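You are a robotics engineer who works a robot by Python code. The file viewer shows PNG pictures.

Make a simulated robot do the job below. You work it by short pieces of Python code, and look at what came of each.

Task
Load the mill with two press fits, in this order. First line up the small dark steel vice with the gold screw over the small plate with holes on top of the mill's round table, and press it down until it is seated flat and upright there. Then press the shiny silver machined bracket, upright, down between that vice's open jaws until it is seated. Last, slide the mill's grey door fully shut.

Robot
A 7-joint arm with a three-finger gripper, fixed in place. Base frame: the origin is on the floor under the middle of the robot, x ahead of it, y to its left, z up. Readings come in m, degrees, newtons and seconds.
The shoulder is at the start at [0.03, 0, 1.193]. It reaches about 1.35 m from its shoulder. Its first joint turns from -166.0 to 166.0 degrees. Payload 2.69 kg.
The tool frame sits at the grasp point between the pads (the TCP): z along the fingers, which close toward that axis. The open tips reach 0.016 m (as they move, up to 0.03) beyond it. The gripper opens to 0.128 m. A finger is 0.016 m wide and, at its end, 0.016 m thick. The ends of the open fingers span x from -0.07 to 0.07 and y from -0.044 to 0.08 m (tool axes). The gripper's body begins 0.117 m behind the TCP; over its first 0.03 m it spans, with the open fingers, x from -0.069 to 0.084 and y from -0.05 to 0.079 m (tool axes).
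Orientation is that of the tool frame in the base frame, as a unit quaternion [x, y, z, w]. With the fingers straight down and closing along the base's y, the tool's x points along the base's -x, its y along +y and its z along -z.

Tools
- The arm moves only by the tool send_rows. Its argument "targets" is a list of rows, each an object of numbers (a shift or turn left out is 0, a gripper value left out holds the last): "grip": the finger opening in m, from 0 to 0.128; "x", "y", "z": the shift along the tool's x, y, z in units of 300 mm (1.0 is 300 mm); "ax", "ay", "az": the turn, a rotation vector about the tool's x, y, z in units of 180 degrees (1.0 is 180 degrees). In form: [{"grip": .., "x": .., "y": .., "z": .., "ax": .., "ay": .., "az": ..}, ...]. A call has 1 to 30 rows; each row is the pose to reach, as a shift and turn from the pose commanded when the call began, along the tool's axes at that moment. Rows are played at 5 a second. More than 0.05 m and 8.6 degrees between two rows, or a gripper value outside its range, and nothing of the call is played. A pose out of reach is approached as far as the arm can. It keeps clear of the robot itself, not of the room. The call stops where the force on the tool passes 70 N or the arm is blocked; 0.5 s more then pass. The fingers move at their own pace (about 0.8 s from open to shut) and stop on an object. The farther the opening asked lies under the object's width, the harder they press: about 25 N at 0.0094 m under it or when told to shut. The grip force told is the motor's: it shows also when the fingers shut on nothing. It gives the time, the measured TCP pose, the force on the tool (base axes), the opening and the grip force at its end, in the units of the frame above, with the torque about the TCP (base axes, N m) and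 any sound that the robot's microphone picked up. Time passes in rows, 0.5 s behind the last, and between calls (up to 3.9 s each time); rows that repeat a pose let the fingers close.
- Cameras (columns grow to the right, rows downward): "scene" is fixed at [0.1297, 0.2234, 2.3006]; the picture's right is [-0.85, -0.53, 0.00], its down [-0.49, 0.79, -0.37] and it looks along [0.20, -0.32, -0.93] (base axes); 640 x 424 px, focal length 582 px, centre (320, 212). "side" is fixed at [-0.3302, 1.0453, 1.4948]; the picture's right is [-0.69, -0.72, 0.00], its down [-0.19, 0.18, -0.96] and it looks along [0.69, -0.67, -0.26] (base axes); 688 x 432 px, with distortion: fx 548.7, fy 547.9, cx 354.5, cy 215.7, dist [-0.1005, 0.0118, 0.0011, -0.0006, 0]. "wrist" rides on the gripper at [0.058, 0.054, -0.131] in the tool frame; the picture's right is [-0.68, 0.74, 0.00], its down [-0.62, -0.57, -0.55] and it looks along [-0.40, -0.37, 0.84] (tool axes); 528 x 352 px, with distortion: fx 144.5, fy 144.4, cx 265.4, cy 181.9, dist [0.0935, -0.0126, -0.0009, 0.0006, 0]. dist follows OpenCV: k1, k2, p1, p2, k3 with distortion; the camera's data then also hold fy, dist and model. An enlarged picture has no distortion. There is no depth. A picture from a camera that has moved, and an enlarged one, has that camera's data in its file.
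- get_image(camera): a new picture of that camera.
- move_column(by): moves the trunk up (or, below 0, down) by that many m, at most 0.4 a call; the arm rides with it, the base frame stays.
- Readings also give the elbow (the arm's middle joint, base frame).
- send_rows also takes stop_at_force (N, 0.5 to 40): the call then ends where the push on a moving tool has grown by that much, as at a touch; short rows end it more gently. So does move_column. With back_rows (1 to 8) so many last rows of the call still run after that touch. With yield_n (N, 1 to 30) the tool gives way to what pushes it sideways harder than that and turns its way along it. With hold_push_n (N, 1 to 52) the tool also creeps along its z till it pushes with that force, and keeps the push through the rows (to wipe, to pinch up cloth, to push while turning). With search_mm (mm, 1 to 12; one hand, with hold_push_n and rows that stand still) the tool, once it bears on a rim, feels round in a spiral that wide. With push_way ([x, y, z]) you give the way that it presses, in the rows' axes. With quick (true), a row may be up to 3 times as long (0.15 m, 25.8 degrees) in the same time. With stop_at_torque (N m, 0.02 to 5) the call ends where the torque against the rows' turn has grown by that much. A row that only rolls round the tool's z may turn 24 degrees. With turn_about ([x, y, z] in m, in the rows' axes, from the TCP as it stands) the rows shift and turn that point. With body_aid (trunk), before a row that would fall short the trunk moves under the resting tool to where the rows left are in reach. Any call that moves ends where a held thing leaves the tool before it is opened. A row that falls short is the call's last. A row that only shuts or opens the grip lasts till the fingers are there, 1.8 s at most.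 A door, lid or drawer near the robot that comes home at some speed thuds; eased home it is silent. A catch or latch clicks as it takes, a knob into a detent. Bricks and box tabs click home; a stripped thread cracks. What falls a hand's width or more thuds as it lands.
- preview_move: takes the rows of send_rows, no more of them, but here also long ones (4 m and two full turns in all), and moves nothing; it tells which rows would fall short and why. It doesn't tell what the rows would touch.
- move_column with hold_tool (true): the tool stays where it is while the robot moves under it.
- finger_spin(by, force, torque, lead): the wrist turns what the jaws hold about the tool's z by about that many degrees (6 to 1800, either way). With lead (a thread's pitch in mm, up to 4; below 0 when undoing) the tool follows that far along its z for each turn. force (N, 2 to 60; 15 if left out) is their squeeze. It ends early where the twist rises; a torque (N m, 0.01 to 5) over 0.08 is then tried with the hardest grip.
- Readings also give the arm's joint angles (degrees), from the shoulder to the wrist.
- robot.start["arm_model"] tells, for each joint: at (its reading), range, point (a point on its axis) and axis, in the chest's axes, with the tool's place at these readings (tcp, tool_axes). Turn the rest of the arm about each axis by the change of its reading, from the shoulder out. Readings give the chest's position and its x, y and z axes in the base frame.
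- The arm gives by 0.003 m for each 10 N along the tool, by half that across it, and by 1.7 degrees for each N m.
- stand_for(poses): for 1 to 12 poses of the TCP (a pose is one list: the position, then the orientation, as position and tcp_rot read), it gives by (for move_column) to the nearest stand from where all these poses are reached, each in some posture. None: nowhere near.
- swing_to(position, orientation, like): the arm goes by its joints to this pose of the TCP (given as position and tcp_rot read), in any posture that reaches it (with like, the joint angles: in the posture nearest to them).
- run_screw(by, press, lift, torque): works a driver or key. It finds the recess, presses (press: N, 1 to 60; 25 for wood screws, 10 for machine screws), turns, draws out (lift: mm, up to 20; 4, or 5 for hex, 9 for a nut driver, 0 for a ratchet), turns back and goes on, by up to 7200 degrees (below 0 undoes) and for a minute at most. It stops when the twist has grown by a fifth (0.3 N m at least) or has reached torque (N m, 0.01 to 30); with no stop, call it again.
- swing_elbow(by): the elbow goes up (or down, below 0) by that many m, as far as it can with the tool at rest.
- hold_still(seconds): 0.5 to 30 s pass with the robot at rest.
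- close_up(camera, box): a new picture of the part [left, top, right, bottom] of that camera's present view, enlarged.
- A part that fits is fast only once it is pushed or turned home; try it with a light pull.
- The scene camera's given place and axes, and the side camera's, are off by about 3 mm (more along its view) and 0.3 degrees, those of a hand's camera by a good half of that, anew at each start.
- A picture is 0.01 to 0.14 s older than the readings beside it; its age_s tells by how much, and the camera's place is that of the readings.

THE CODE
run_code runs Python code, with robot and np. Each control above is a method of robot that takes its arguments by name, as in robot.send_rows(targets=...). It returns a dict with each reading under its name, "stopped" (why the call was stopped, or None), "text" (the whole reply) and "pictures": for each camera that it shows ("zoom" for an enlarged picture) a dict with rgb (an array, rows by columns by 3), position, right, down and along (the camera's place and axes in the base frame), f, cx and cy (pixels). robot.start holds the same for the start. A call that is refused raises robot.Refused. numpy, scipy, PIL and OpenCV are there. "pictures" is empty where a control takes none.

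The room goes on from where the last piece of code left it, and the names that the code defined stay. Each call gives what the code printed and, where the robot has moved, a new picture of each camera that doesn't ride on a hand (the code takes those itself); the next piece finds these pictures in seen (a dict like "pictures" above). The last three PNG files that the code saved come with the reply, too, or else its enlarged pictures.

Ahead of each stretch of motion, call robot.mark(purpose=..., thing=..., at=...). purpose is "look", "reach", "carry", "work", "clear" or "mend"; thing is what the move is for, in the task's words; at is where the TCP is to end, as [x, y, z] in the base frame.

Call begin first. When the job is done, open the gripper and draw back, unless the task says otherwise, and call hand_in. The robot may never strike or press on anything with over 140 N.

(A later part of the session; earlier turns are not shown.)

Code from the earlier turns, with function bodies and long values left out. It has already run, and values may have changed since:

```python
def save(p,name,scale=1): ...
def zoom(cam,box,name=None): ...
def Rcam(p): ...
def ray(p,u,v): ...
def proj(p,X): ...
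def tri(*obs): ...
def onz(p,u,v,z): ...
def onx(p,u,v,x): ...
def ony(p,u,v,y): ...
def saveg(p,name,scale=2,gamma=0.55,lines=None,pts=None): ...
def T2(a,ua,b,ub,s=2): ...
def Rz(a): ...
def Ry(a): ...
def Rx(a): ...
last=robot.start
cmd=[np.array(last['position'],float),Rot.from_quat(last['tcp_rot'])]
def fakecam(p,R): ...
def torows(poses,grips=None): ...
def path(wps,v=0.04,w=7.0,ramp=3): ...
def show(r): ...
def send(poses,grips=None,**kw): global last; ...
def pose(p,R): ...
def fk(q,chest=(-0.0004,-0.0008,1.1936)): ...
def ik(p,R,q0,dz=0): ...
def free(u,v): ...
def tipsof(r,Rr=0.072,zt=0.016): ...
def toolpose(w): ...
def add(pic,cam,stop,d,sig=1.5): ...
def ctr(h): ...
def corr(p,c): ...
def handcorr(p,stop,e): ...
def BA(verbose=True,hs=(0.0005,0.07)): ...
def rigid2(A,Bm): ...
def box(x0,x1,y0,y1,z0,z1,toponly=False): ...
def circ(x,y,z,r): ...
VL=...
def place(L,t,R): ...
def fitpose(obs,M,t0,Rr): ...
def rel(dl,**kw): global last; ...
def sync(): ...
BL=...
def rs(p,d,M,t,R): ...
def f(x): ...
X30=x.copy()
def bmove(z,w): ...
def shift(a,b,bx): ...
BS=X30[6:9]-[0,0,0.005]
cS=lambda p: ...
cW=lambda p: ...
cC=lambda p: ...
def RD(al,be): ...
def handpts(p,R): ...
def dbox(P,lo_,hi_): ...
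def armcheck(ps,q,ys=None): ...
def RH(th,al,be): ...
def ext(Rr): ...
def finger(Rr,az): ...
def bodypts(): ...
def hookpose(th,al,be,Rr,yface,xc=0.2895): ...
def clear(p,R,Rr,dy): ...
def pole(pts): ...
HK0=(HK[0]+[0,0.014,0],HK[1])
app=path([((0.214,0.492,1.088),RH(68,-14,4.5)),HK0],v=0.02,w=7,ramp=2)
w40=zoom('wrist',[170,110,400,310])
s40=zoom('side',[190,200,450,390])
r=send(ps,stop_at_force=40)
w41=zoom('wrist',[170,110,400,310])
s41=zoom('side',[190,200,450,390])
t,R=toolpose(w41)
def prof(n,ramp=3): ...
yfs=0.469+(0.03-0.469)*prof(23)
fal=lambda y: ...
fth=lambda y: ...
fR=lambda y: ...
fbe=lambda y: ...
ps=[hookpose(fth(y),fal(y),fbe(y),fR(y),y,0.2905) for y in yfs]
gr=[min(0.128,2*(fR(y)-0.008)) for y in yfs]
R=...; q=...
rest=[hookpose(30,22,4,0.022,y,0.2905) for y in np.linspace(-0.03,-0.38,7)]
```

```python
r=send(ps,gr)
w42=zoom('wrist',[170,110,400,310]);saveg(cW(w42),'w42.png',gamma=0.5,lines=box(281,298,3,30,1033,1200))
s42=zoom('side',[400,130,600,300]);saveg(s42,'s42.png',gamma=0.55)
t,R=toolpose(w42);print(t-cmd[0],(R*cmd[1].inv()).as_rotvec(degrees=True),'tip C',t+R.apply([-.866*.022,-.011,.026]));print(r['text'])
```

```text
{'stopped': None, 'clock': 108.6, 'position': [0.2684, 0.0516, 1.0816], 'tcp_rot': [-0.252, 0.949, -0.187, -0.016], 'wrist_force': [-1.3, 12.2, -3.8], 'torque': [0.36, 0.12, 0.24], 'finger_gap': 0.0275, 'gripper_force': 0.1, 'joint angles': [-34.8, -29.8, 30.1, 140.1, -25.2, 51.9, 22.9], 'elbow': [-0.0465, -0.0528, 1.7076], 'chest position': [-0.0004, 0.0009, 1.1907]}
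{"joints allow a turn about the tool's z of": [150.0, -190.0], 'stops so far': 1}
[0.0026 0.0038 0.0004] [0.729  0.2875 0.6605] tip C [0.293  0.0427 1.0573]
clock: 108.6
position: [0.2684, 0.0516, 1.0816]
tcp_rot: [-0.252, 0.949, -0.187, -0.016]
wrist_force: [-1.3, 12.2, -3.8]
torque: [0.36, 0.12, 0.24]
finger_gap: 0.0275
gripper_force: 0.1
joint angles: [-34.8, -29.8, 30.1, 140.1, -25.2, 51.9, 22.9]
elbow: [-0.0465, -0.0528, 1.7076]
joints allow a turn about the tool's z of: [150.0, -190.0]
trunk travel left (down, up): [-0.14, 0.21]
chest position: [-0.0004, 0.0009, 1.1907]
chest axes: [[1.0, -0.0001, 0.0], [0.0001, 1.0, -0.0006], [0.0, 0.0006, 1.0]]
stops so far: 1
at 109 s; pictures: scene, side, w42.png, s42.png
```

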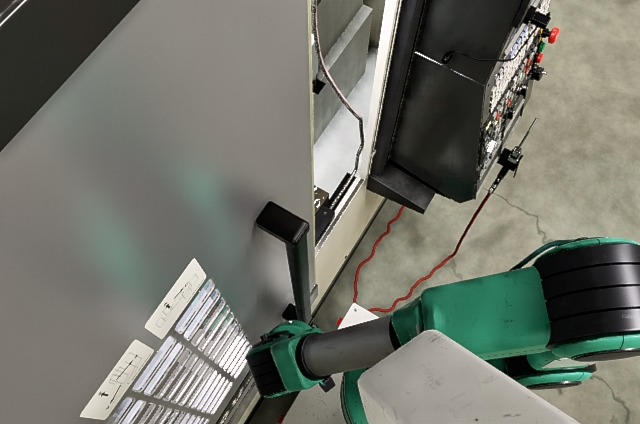

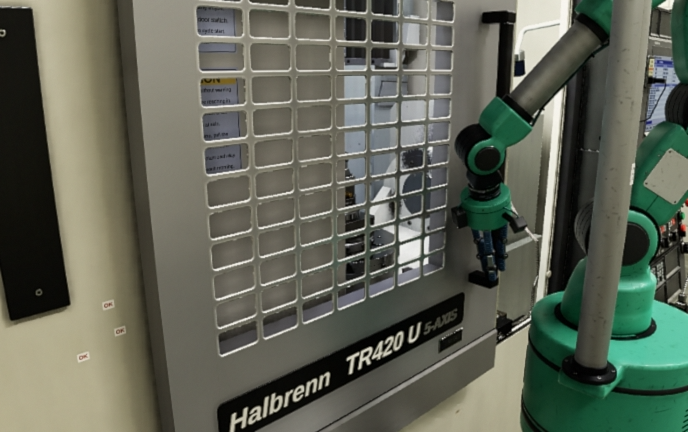

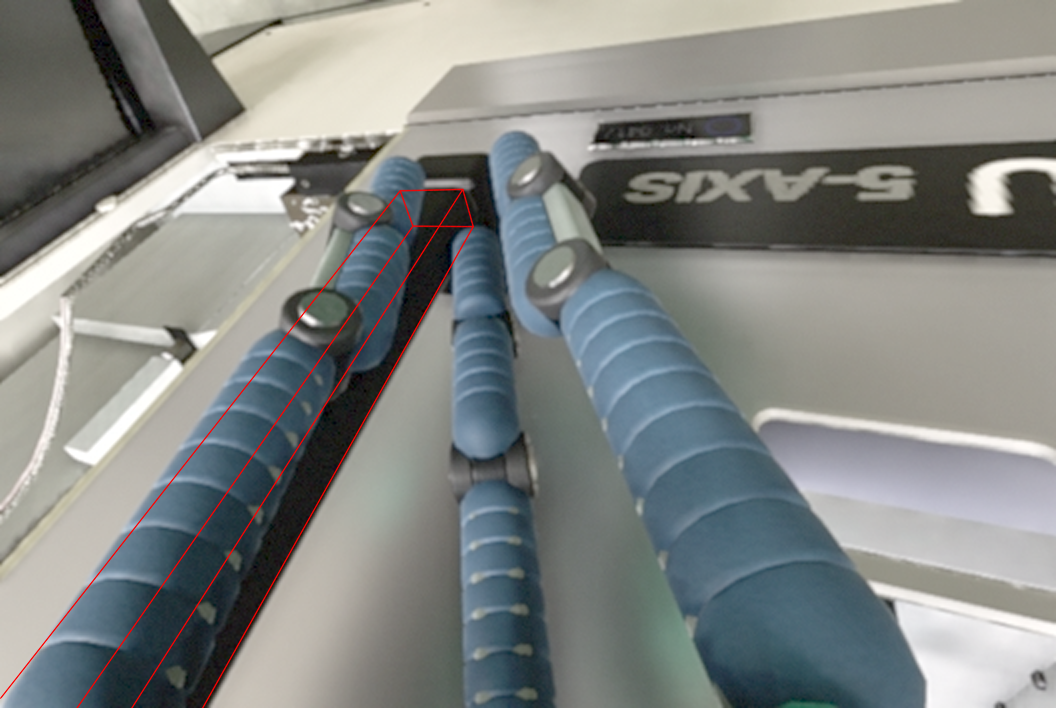

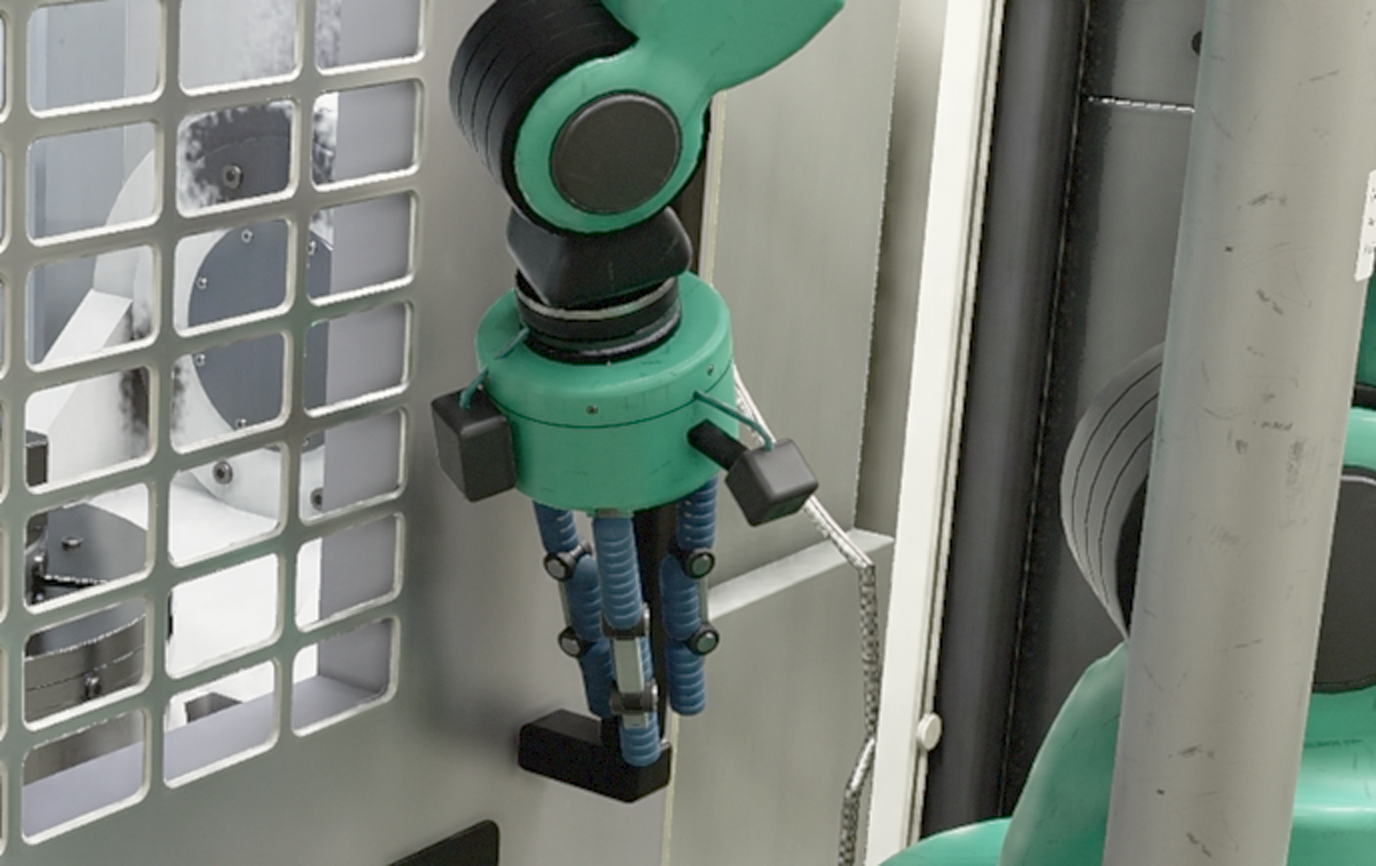

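```python
qn=np.array(last['joint angles'])
def sim(dz,al,be,Rr=0.022,low=0,verbose=False):
    q=ik(cmd[0],cmd[1],qn,dz/2)[0];q=ik(cmd[0],cmd[1],q,dz)[0];out=[]
    for yf in np.linspace(0.01,-0.375,14):
        s=np.interp(-yf,[-0.03,0.15],[0,1]);R_=0.022+(Rr-0.022)*s
        p,R=hookpose(30,22+(al-22)*s,4+(be-4)*s,R_,yf,0.2895);p=p-[0,0,low*s];q,e,pts=ik(p,R,q,dz);out.append([pole(pts),e])
        if verbose: print(round(yf,3),q.round(0),pole(pts).round(3))
    out=np.array(out);print(dz,al,be,Rr,low,'pole',out[:,0].min().round(3),out[:,1].max().round(1),q.round(0),clear(p,R,Rr,yf-.504))
for dz in(0,0.05,0.08):
    for al,be,Rr in((22,4,.022),(16,4,.022),(16,2,.026),(12,0,.034),(8,-2,.045)): sim(dz,al,be,Rr,0.008)
```

```text
0 22 4 0.022 0.008 pole 0.131 0.0 [ 49. -16.  24. 137. -38.  19. -44.] bar 0.017 C 0.000 so 0.013 door 0.023 turret 0.297
0 16 4 0.022 0.008 pole 0.13 0.0 [ 52. -14.  23. 135. -18.  22. -66.] bar 0.004 C 0.000 so 0.013 door 0.024 turret 0.311
0 16 2 0.026 0.008 pole 0.131 0.0 [ 52. -14.  24. 134. -21.  24. -63.] bar 0.005 C 0.000 so 0.013 door 0.018 turret 0.312
0 12 0 0.034 0.008 pole 0.13 0.0 [ 53. -14.  25. 131. -15.  29. -71.] bar 0.000 C 0.000 so 0.012 door 0.016 turret 0.321
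0 8 -2 0.045 0.008 pole 0.128 0.0 [ 55. -13.  26. 129. -11.  34. -76.] bar 0.000 C 0.000 so 0.011 door 0.016 turret 0.330
0.05 22 4 0.022 0.008 pole 0.137 0.0 [ 49. -13.  30. 136. -56.  14. -25.] bar 0.017 C 0.000 so 0.013 door 0.023 turret 0.297
0.05 16 4 0.022 0.008 pole 0.146 0.0 [ 52.  -6.  20. 139. -30.  13. -54.] bar 0.004 C 0.000 so 0.013 door 0.024 turret 0.311
0.05 16 2 0.026 0.008 pole 0.146 0.0 [ 52.  -7.  22. 137. -31.  16. -52.] bar 0.005 C 0.000 so 0.013 door 0.018 turret 0.312
0.05 12 0 0.034 0.008 pole 0.147 0.0 [ 53.  -7.  24. 134. -20.  21. -65.] bar 0.000 C 0.000 so 0.012 door 0.016 turret 0.321
0.05 8 -2 0.045 0.008 pole 0.143 0.0 [ 55.  -8.  26. 130. -14.  26. -73.] bar 0.000 C 0.000 so 0.011 door 0.016 turret 0.330
0.08 22 4 0.022 0.008 pole 0.135 0.0 [ 49. -14.  38. 132. -67.  12. -14.] bar 0.017 C 0.000 so 0.013 door 0.023 turret 0.297
0.08 16 4 0.022 0.008 pole 0.152 0.0 [ 52.  -1.  20. 140. -45.   9. -38.] bar 0.004 C 0.000 so 0.013 door 0.024 turret 0.311
0.08 16 2 0.026 0.008 pole 0.153 0.0 [ 52.  -3.  22. 138. -43.  12. -40.] bar 0.005 C 0.000 so 0.013 door 0.018 turret 0.312
0.08 12 0 0.034 0.008 pole 0.159 0.0 [ 53.  -1.  20. 137. -27.  16. -58.] bar 0.000 C 0.000 so 0.012 door 0.016 turret 0.321
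0.08 8 -2 0.045 0.008 pole 0.156 0.0 [ 55.  -2.  24. 133. -17.  21. -69.] bar 0.000 C 0.000 so 0.011 door 0.016 turret 0.330
at 109 s; pictures: none, as the robot has not moved
```

```python
def dp(y): 
    p,R=hookpose(30,22,4,0.022,y,0.2895);return p-[0,0,0.008*np.interp(-y,[-0.03,0.15],[0,1])],R
ps=[dp(y) for y in 0.03+(-0.32-0.03)*prof(20,4)]
pv=robot.preview_move(targets=torows(ps+[dp(-0.38)]))['text'];print(pv)
if 'every row' in pv:
    r=send(ps)
    w43=zoom('wrist',[60,90,360,300]);saveg(cW(w43),'w43.png',gamma=0.5)
    z43=zoom('scene',[320,60,520,230]);saveg(z43,'z43.png',gamma=0.55)
    t,R=toolpose(w43);print(t-cmd[0],'tip C',t+R.apply([-.866*.022,-.011,.026]),pole(fk(r['joint angles'])[2]));print(r['text'])
```

```text
every row is in reach
{'stopped': None, 'clock': 113.0, 'position': [0.2678, -0.2965, 1.0741], 'tcp_rot': [-0.251, 0.949, -0.191, -0.013], 'wrist_force': [1.0, 12.0, 4.6], 'torque': [0.2, -0.09, 0.22], 'finger_gap': 0.0283, 'gripper_force': 0.1, 'joint angles': [41.6, -22.8, 25.6, 140.5, -35.9, 23.0, -39.7], 'elbow': [-0.005, 0.0293, 1.7133], 'chest position': [-0.0008, 0.0021, 1.1873]}
{"joints allow a turn about the tool's z of": [230.0, -140.0], 'stops so far': 1}
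[0.0019 0.0053 0.0021] tip C [ 0.2916 -0.3059  1.0513] 0.12879350719374938
clock: 113.0
position: [0.2678, -0.2965, 1.0741]
tcp_rot: [-0.251, 0.949, -0.191, -0.013]
wrist_force: [1.0, 12.0, 4.6]
torque: [0.2, -0.09, 0.22]
finger_gap: 0.0283
gripper_force: 0.1
joint angles: [41.6, -22.8, 25.6, 140.5, -35.9, 23.0, -39.7]
elbow: [-0.005, 0.0293, 1.7133]
joints allow a turn about the tool's z of: [230.0, -140.0]
trunk travel left (down, up): [-0.138, 0.212]
chest position: [-0.0008, 0.0021, 1.1873]
chest axes: [[1.0, -0.0001, 0.0001], [0.0001, 1.0, -0.0007], [-0.0001, 0.0007, 1.0]]
stops so far: 1
at 113 s; pictures: scene, side, w43.png, z43.png
```

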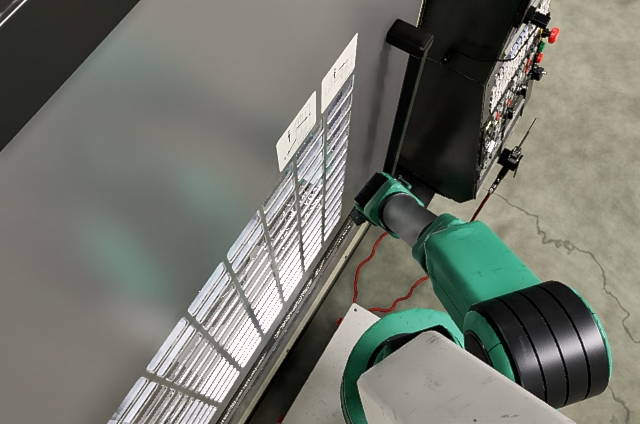

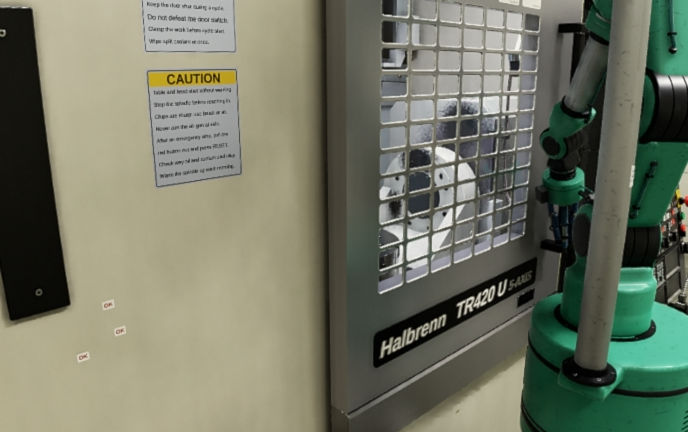

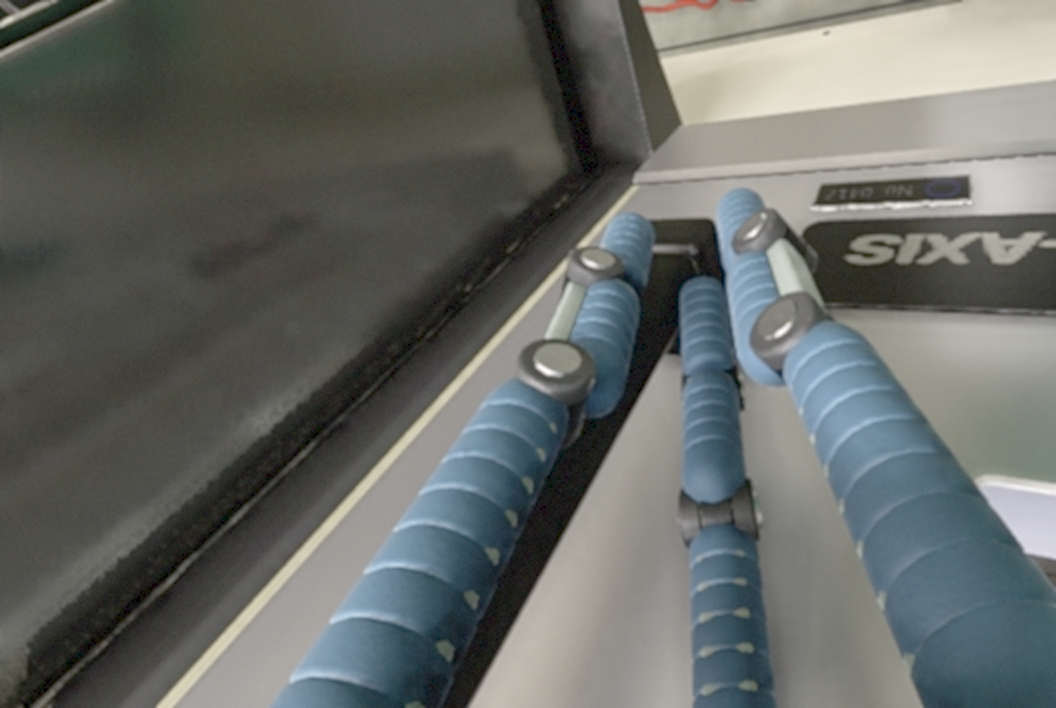

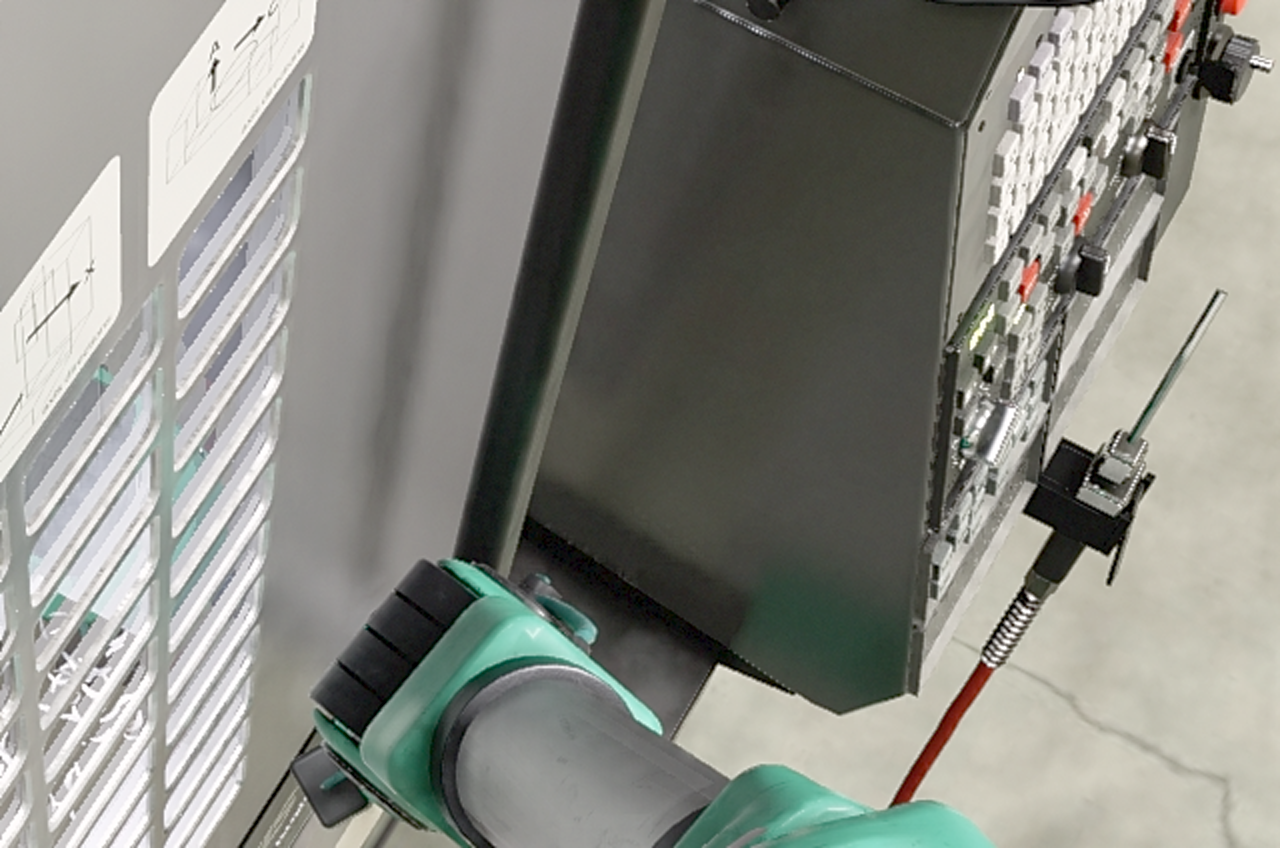

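```python
ps=[dp(y) for y in -0.32-0.005*np.arange(1,17)]
r=send(ps,stop_at_force=18)
w44=zoom('wrist',[60,90,360,300]);saveg(cW(w44),'w44.png',gamma=0.5)
z44=zoom('scene',[340,0,480,93]);saveg(z44,'z44.png',gamma=0.55)
t,R=toolpose(w44);print('tip C',t+R.apply([-.866*.022,-.011,.026]),pole(fk(r['joint angles'])[2]));print(r['text'])
```

```text
{'stopped': "stopped in row 11: the force on the tool changed by as much as was asked; the commanded pose now lies on the row's line, as far along as the tool got", 'clock': 115.7, 'position': [0.2682, -0.3431, 1.0737], 'tcp_rot': [-0.251, 0.949, -0.189, -0.015], 'wrist_force': [-0.8, 0.7, -0.9], 'torque': [-0.08, -0.06, 0.02], 'finger_gap': 0.0275, 'gripper_force': 0.1, 'joint angles': [47.7, -18.5, 24.6, 137.5, -33.7, 20.9, -47.4], 'elbow': [0.0236, 0.0103, 1.7153], 'chest position': [-0.0005, 0.0006, 1.1853]}
{"joints allow a turn about the tool's z of": [230.0, -130.0], 'heard': 'click', 'stops so far': 1, 'stopped in row 11': "the force on the tool changed by as much as was asked; the commanded pose now lies on the row's line, as far along as the tool got"}
tip C [ 0.2911 -0.3533  1.0497] 0.13305914856737802
clock: 115.7
position: [0.2682, -0.3431, 1.0737]
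tcp_rot: [-0.251, 0.949, -0.189, -0.015]
wrist_force: [-0.8, 0.7, -0.9]
torque: [-0.08, -0.06, 0.02]
finger_gap: 0.0275
gripper_force: 0.1
joint angles: [47.7, -18.5, 24.6, 137.5, -33.7, 20.9, -47.4]
elbow: [0.0236, 0.0103, 1.7153]
joints allow a turn about the tool's z of: [230.0, -130.0]
trunk travel left (down, up): [-0.132, 0.218]
chest position: [-0.0005, 0.0006, 1.1853]
chest axes: [[1.0, -0.0001, 0.0002], [0.0001, 1.0, -0.0001], [-0.0002, 0.0001, 1.0]]
heard: click
stops so far: 1
stopped in row 11: the force on the tool changed by as much as was asked; the commanded pose now lies on the row's line, as far along as the tool got
at 116 s; pictures: scene, side, w44.png, z44.png
```

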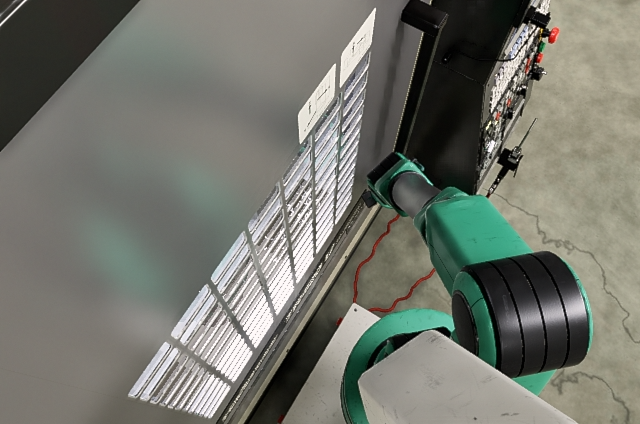

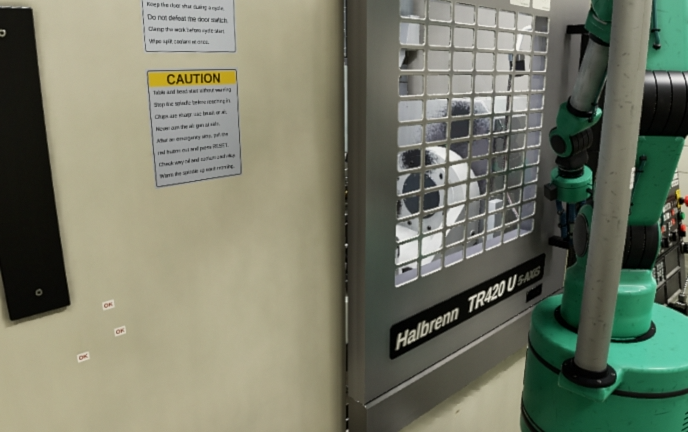

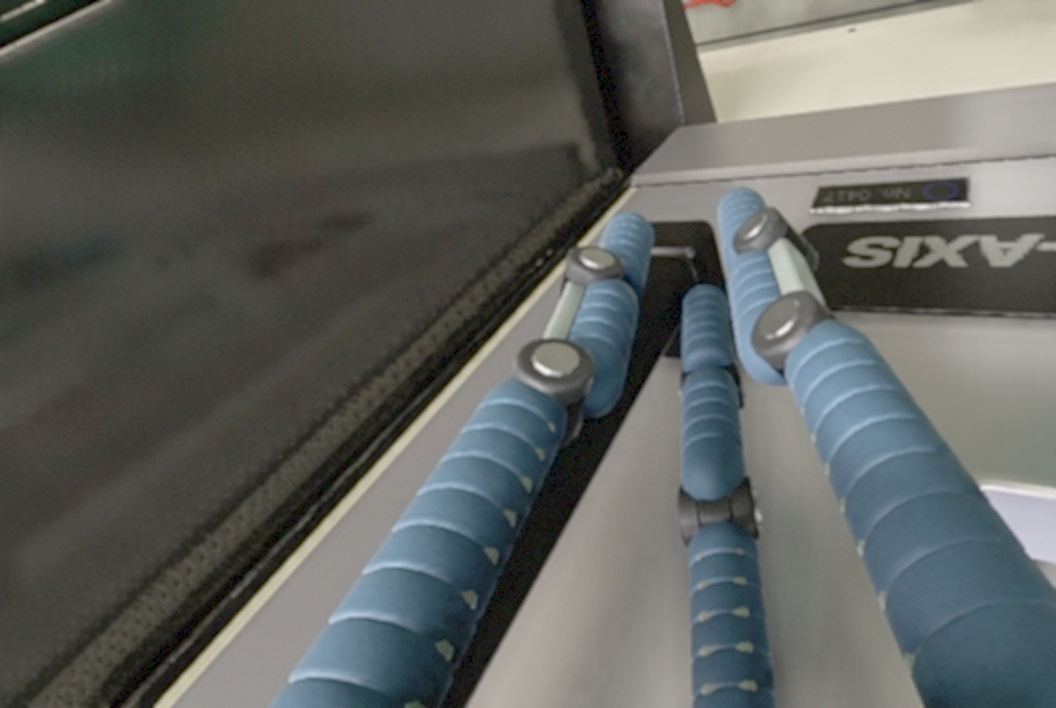

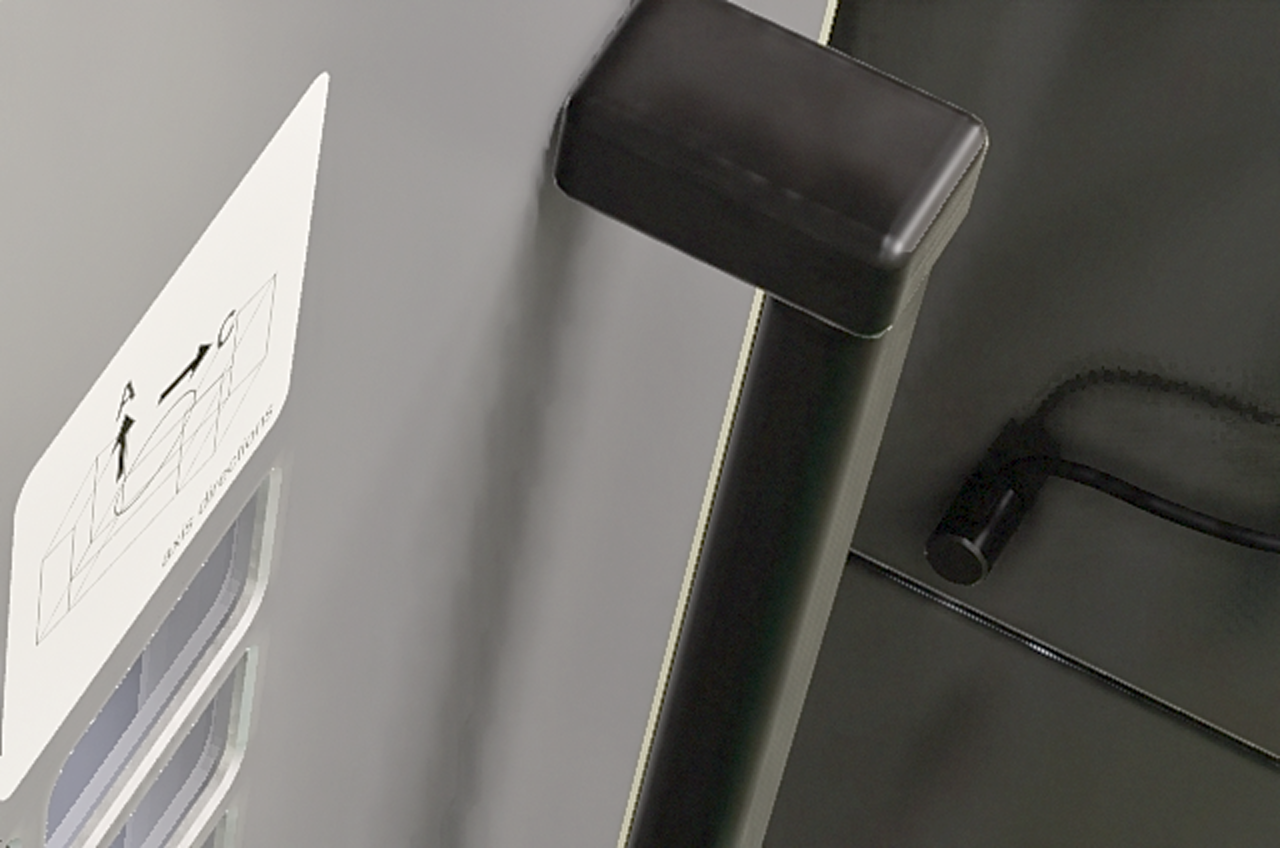

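```python
a=cmd[0].copy()
END=((0.145,-0.335,1.075),RH(30,0,-9))
ps=path([((0.25,-0.318,1.075),RH(30,15,1)),((0.20,-0.315,1.075),RH(30,7,-5)),END],v=0.025,w=5,ramp=2)
gr=[0.128 if p[0]<0.2 else None for p,_ in ps]
q=np.array(last['joint angles']);pm=[]
for (p,R),g in zip(ps,gr):
    q,e,pts=ik(p,R,q,-0.008);pm.append(pole(pts));print(p.round(3),g,q.round(0),pole(pts).round(3),clear(p,R,0.072 if g else 0.022,-0.866))
pv=robot.preview_move(targets=torows(ps))['text'];print(pv)
if 'every row' in pv and min(pm)>0.129:
    robot.mark(purpose='clear',thing="mill's grey door",at=list(END[0]))
    r=send(ps,gr)
    z45=zoom('scene',[340,0,480,93]);print('door shift',shift(z44,z45,(20,260,300,700)))
    w45=robot.get_image(camera='wrist')['pictures']['wrist'];saveg(w45,'w45.png',gamma=0.6)
    s45=zoom('side',[330,120,560,330]);saveg(s45,'s45.png',gamma=0.7)
```

```text
[ 0.265 -0.336  1.074] None [ 47. -18.  23. 138. -30.  22. -50.] 0.135 bar 0.017 C 0.009 so 0.018 door 0.021 turret 0.282
[ 0.255 -0.321  1.075] None [ 48. -17.  21. 139. -23.  26. -58.] 0.137 bar 0.030 C 0.026 so 0.028 door 0.024 turret 0.273
[ 0.238 -0.317  1.075] None [ 50. -16.  19. 139. -18.  30. -65.] 0.14 bar 0.031 C 0.037 so 0.036 door 0.030 turret 0.272
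[ 0.215 -0.315  1.075] None [ 53. -15.  18. 139. -15.  33. -71.] 0.141 bar 0.037 C 0.047 so 0.052 door 0.040 turret 0.272
[ 0.192 -0.316  1.075] 0.128 [ 56. -14.  18. 139. -13.  37. -76.] 0.143 bar 0.032 C 0.038 so 0.042 door 0.052 turret 0.264
[ 0.169 -0.322  1.075] 0.128 [ 60. -13.  17. 138. -12.  39. -81.] 0.147 bar 0.029 C 0.037 so 0.048 door 0.067 turret 0.263
[ 0.152 -0.331  1.075] 0.128 [ 63. -11.  17. 137. -12.  42. -84.] 0.153 bar 0.029 C 0.039 so 0.057 door 0.078 turret 0.266
[ 0.145 -0.335  1.075] 0.128 [ 65. -11.  17. 136. -12.  42. -85.] 0.156 bar 0.031 C 0.042 so 0.062 door 0.083 turret 0.268
every row is in reach
{'stopped': None, 'clock': 117.9, 'position': [0.144, -0.335, 1.0727], 'tcp_rot': [-0.256, 0.963, 0.018, -0.075], 'wrist_force': [0.3, 0.8, 0.2], 'torque': [0.01, -0.04, -0.01], 'finger_gap': 0.1273, 'gripper_force': 0.0, 'joint angles': [64.9, -12.4, 19.1, 134.7, -12.0, 42.9, -85.6], 'elbow': [0.037, -0.016, 1.7214], 'chest position': [0.0005, 0.0005, 1.1815]}
{"joints allow a turn about the tool's z of": [250.0, -80.0], 'stops so far': 1}
door shift (0.999, array([-0.0025, -0.0028]))
at 118 s; pictures: scene, side, w45.png, s45.png
```

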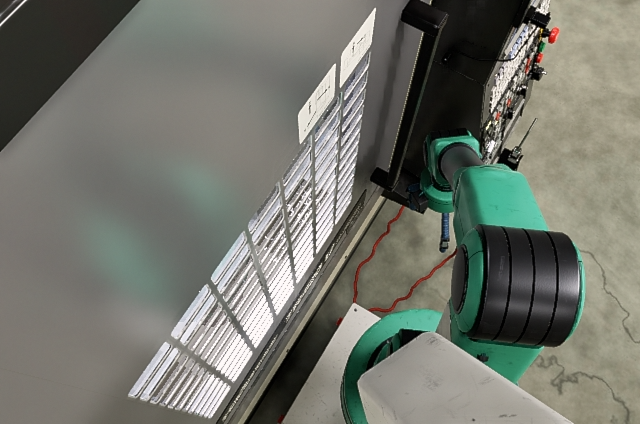

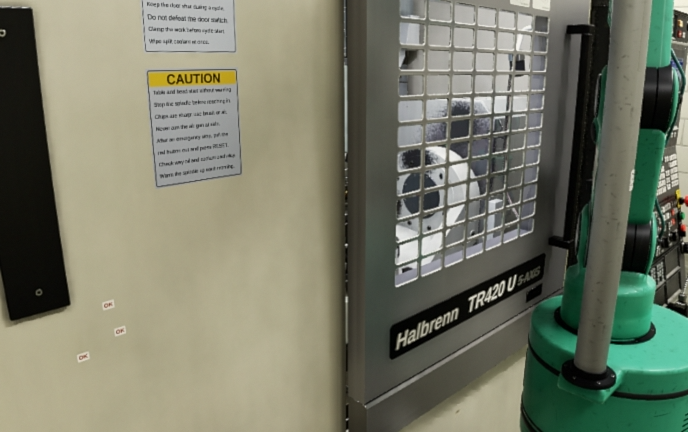

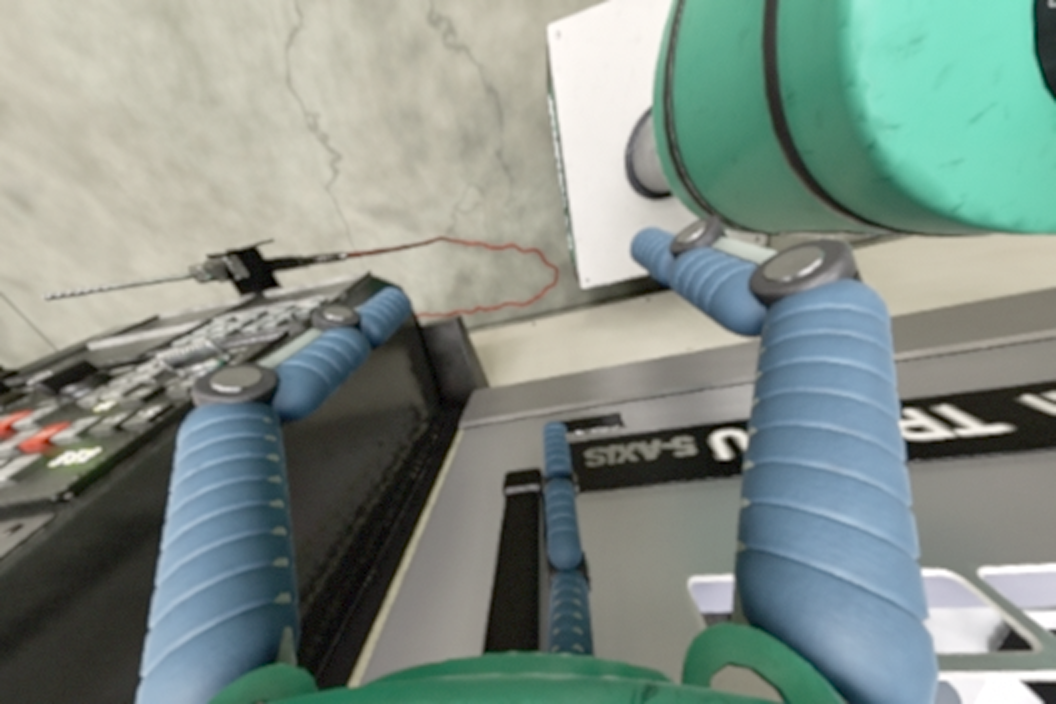

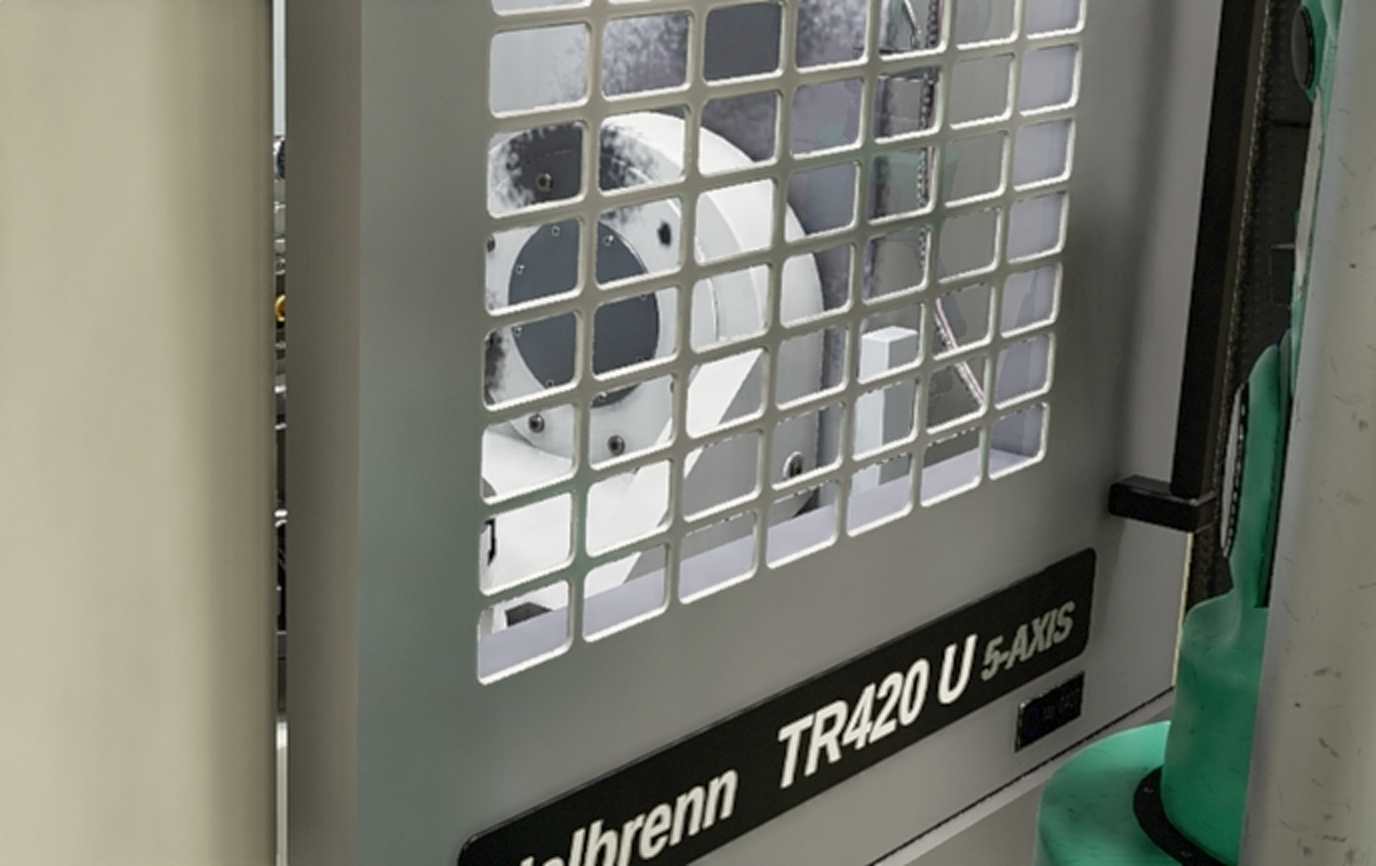

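```python
s46=zoom('side',[290,143,405,220])
t=np.linspace(0,2*np.pi,25)
rings=[np.c_[x+16*np.cos(t),8.3+0*t,75+16*np.sin(t)]/1000 for x in(36,-48.8)]
saveg(cS(s46),'s46.png',gamma=0.6,lines=place(rings+BL[:2],BS,Rz(90))+place(VL[:4],X30[6:9],Rz(0)))
```

```text
at 118 s; pictures: s46.png
```

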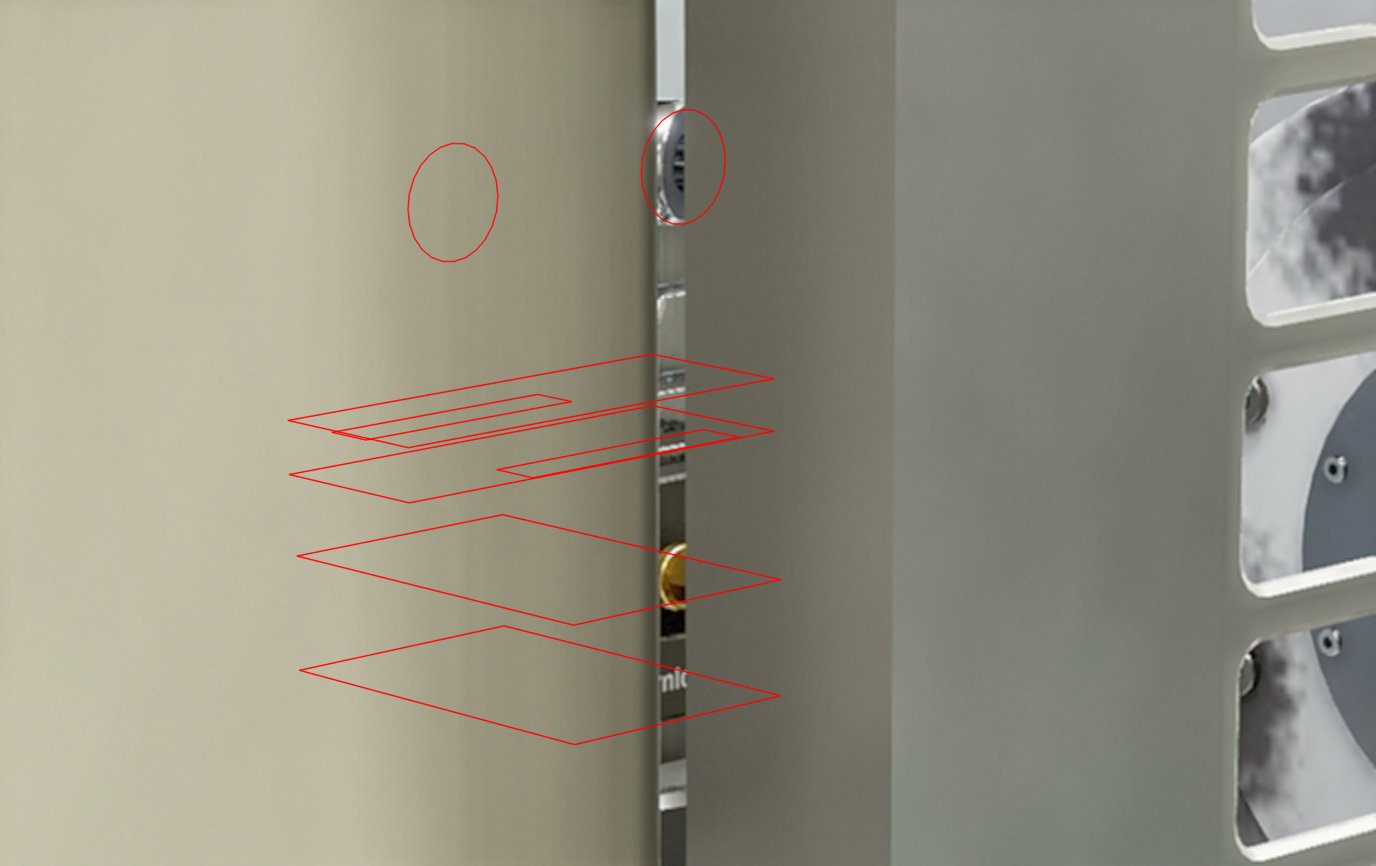

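Request:
hand_in()

```text
Handed in.
```

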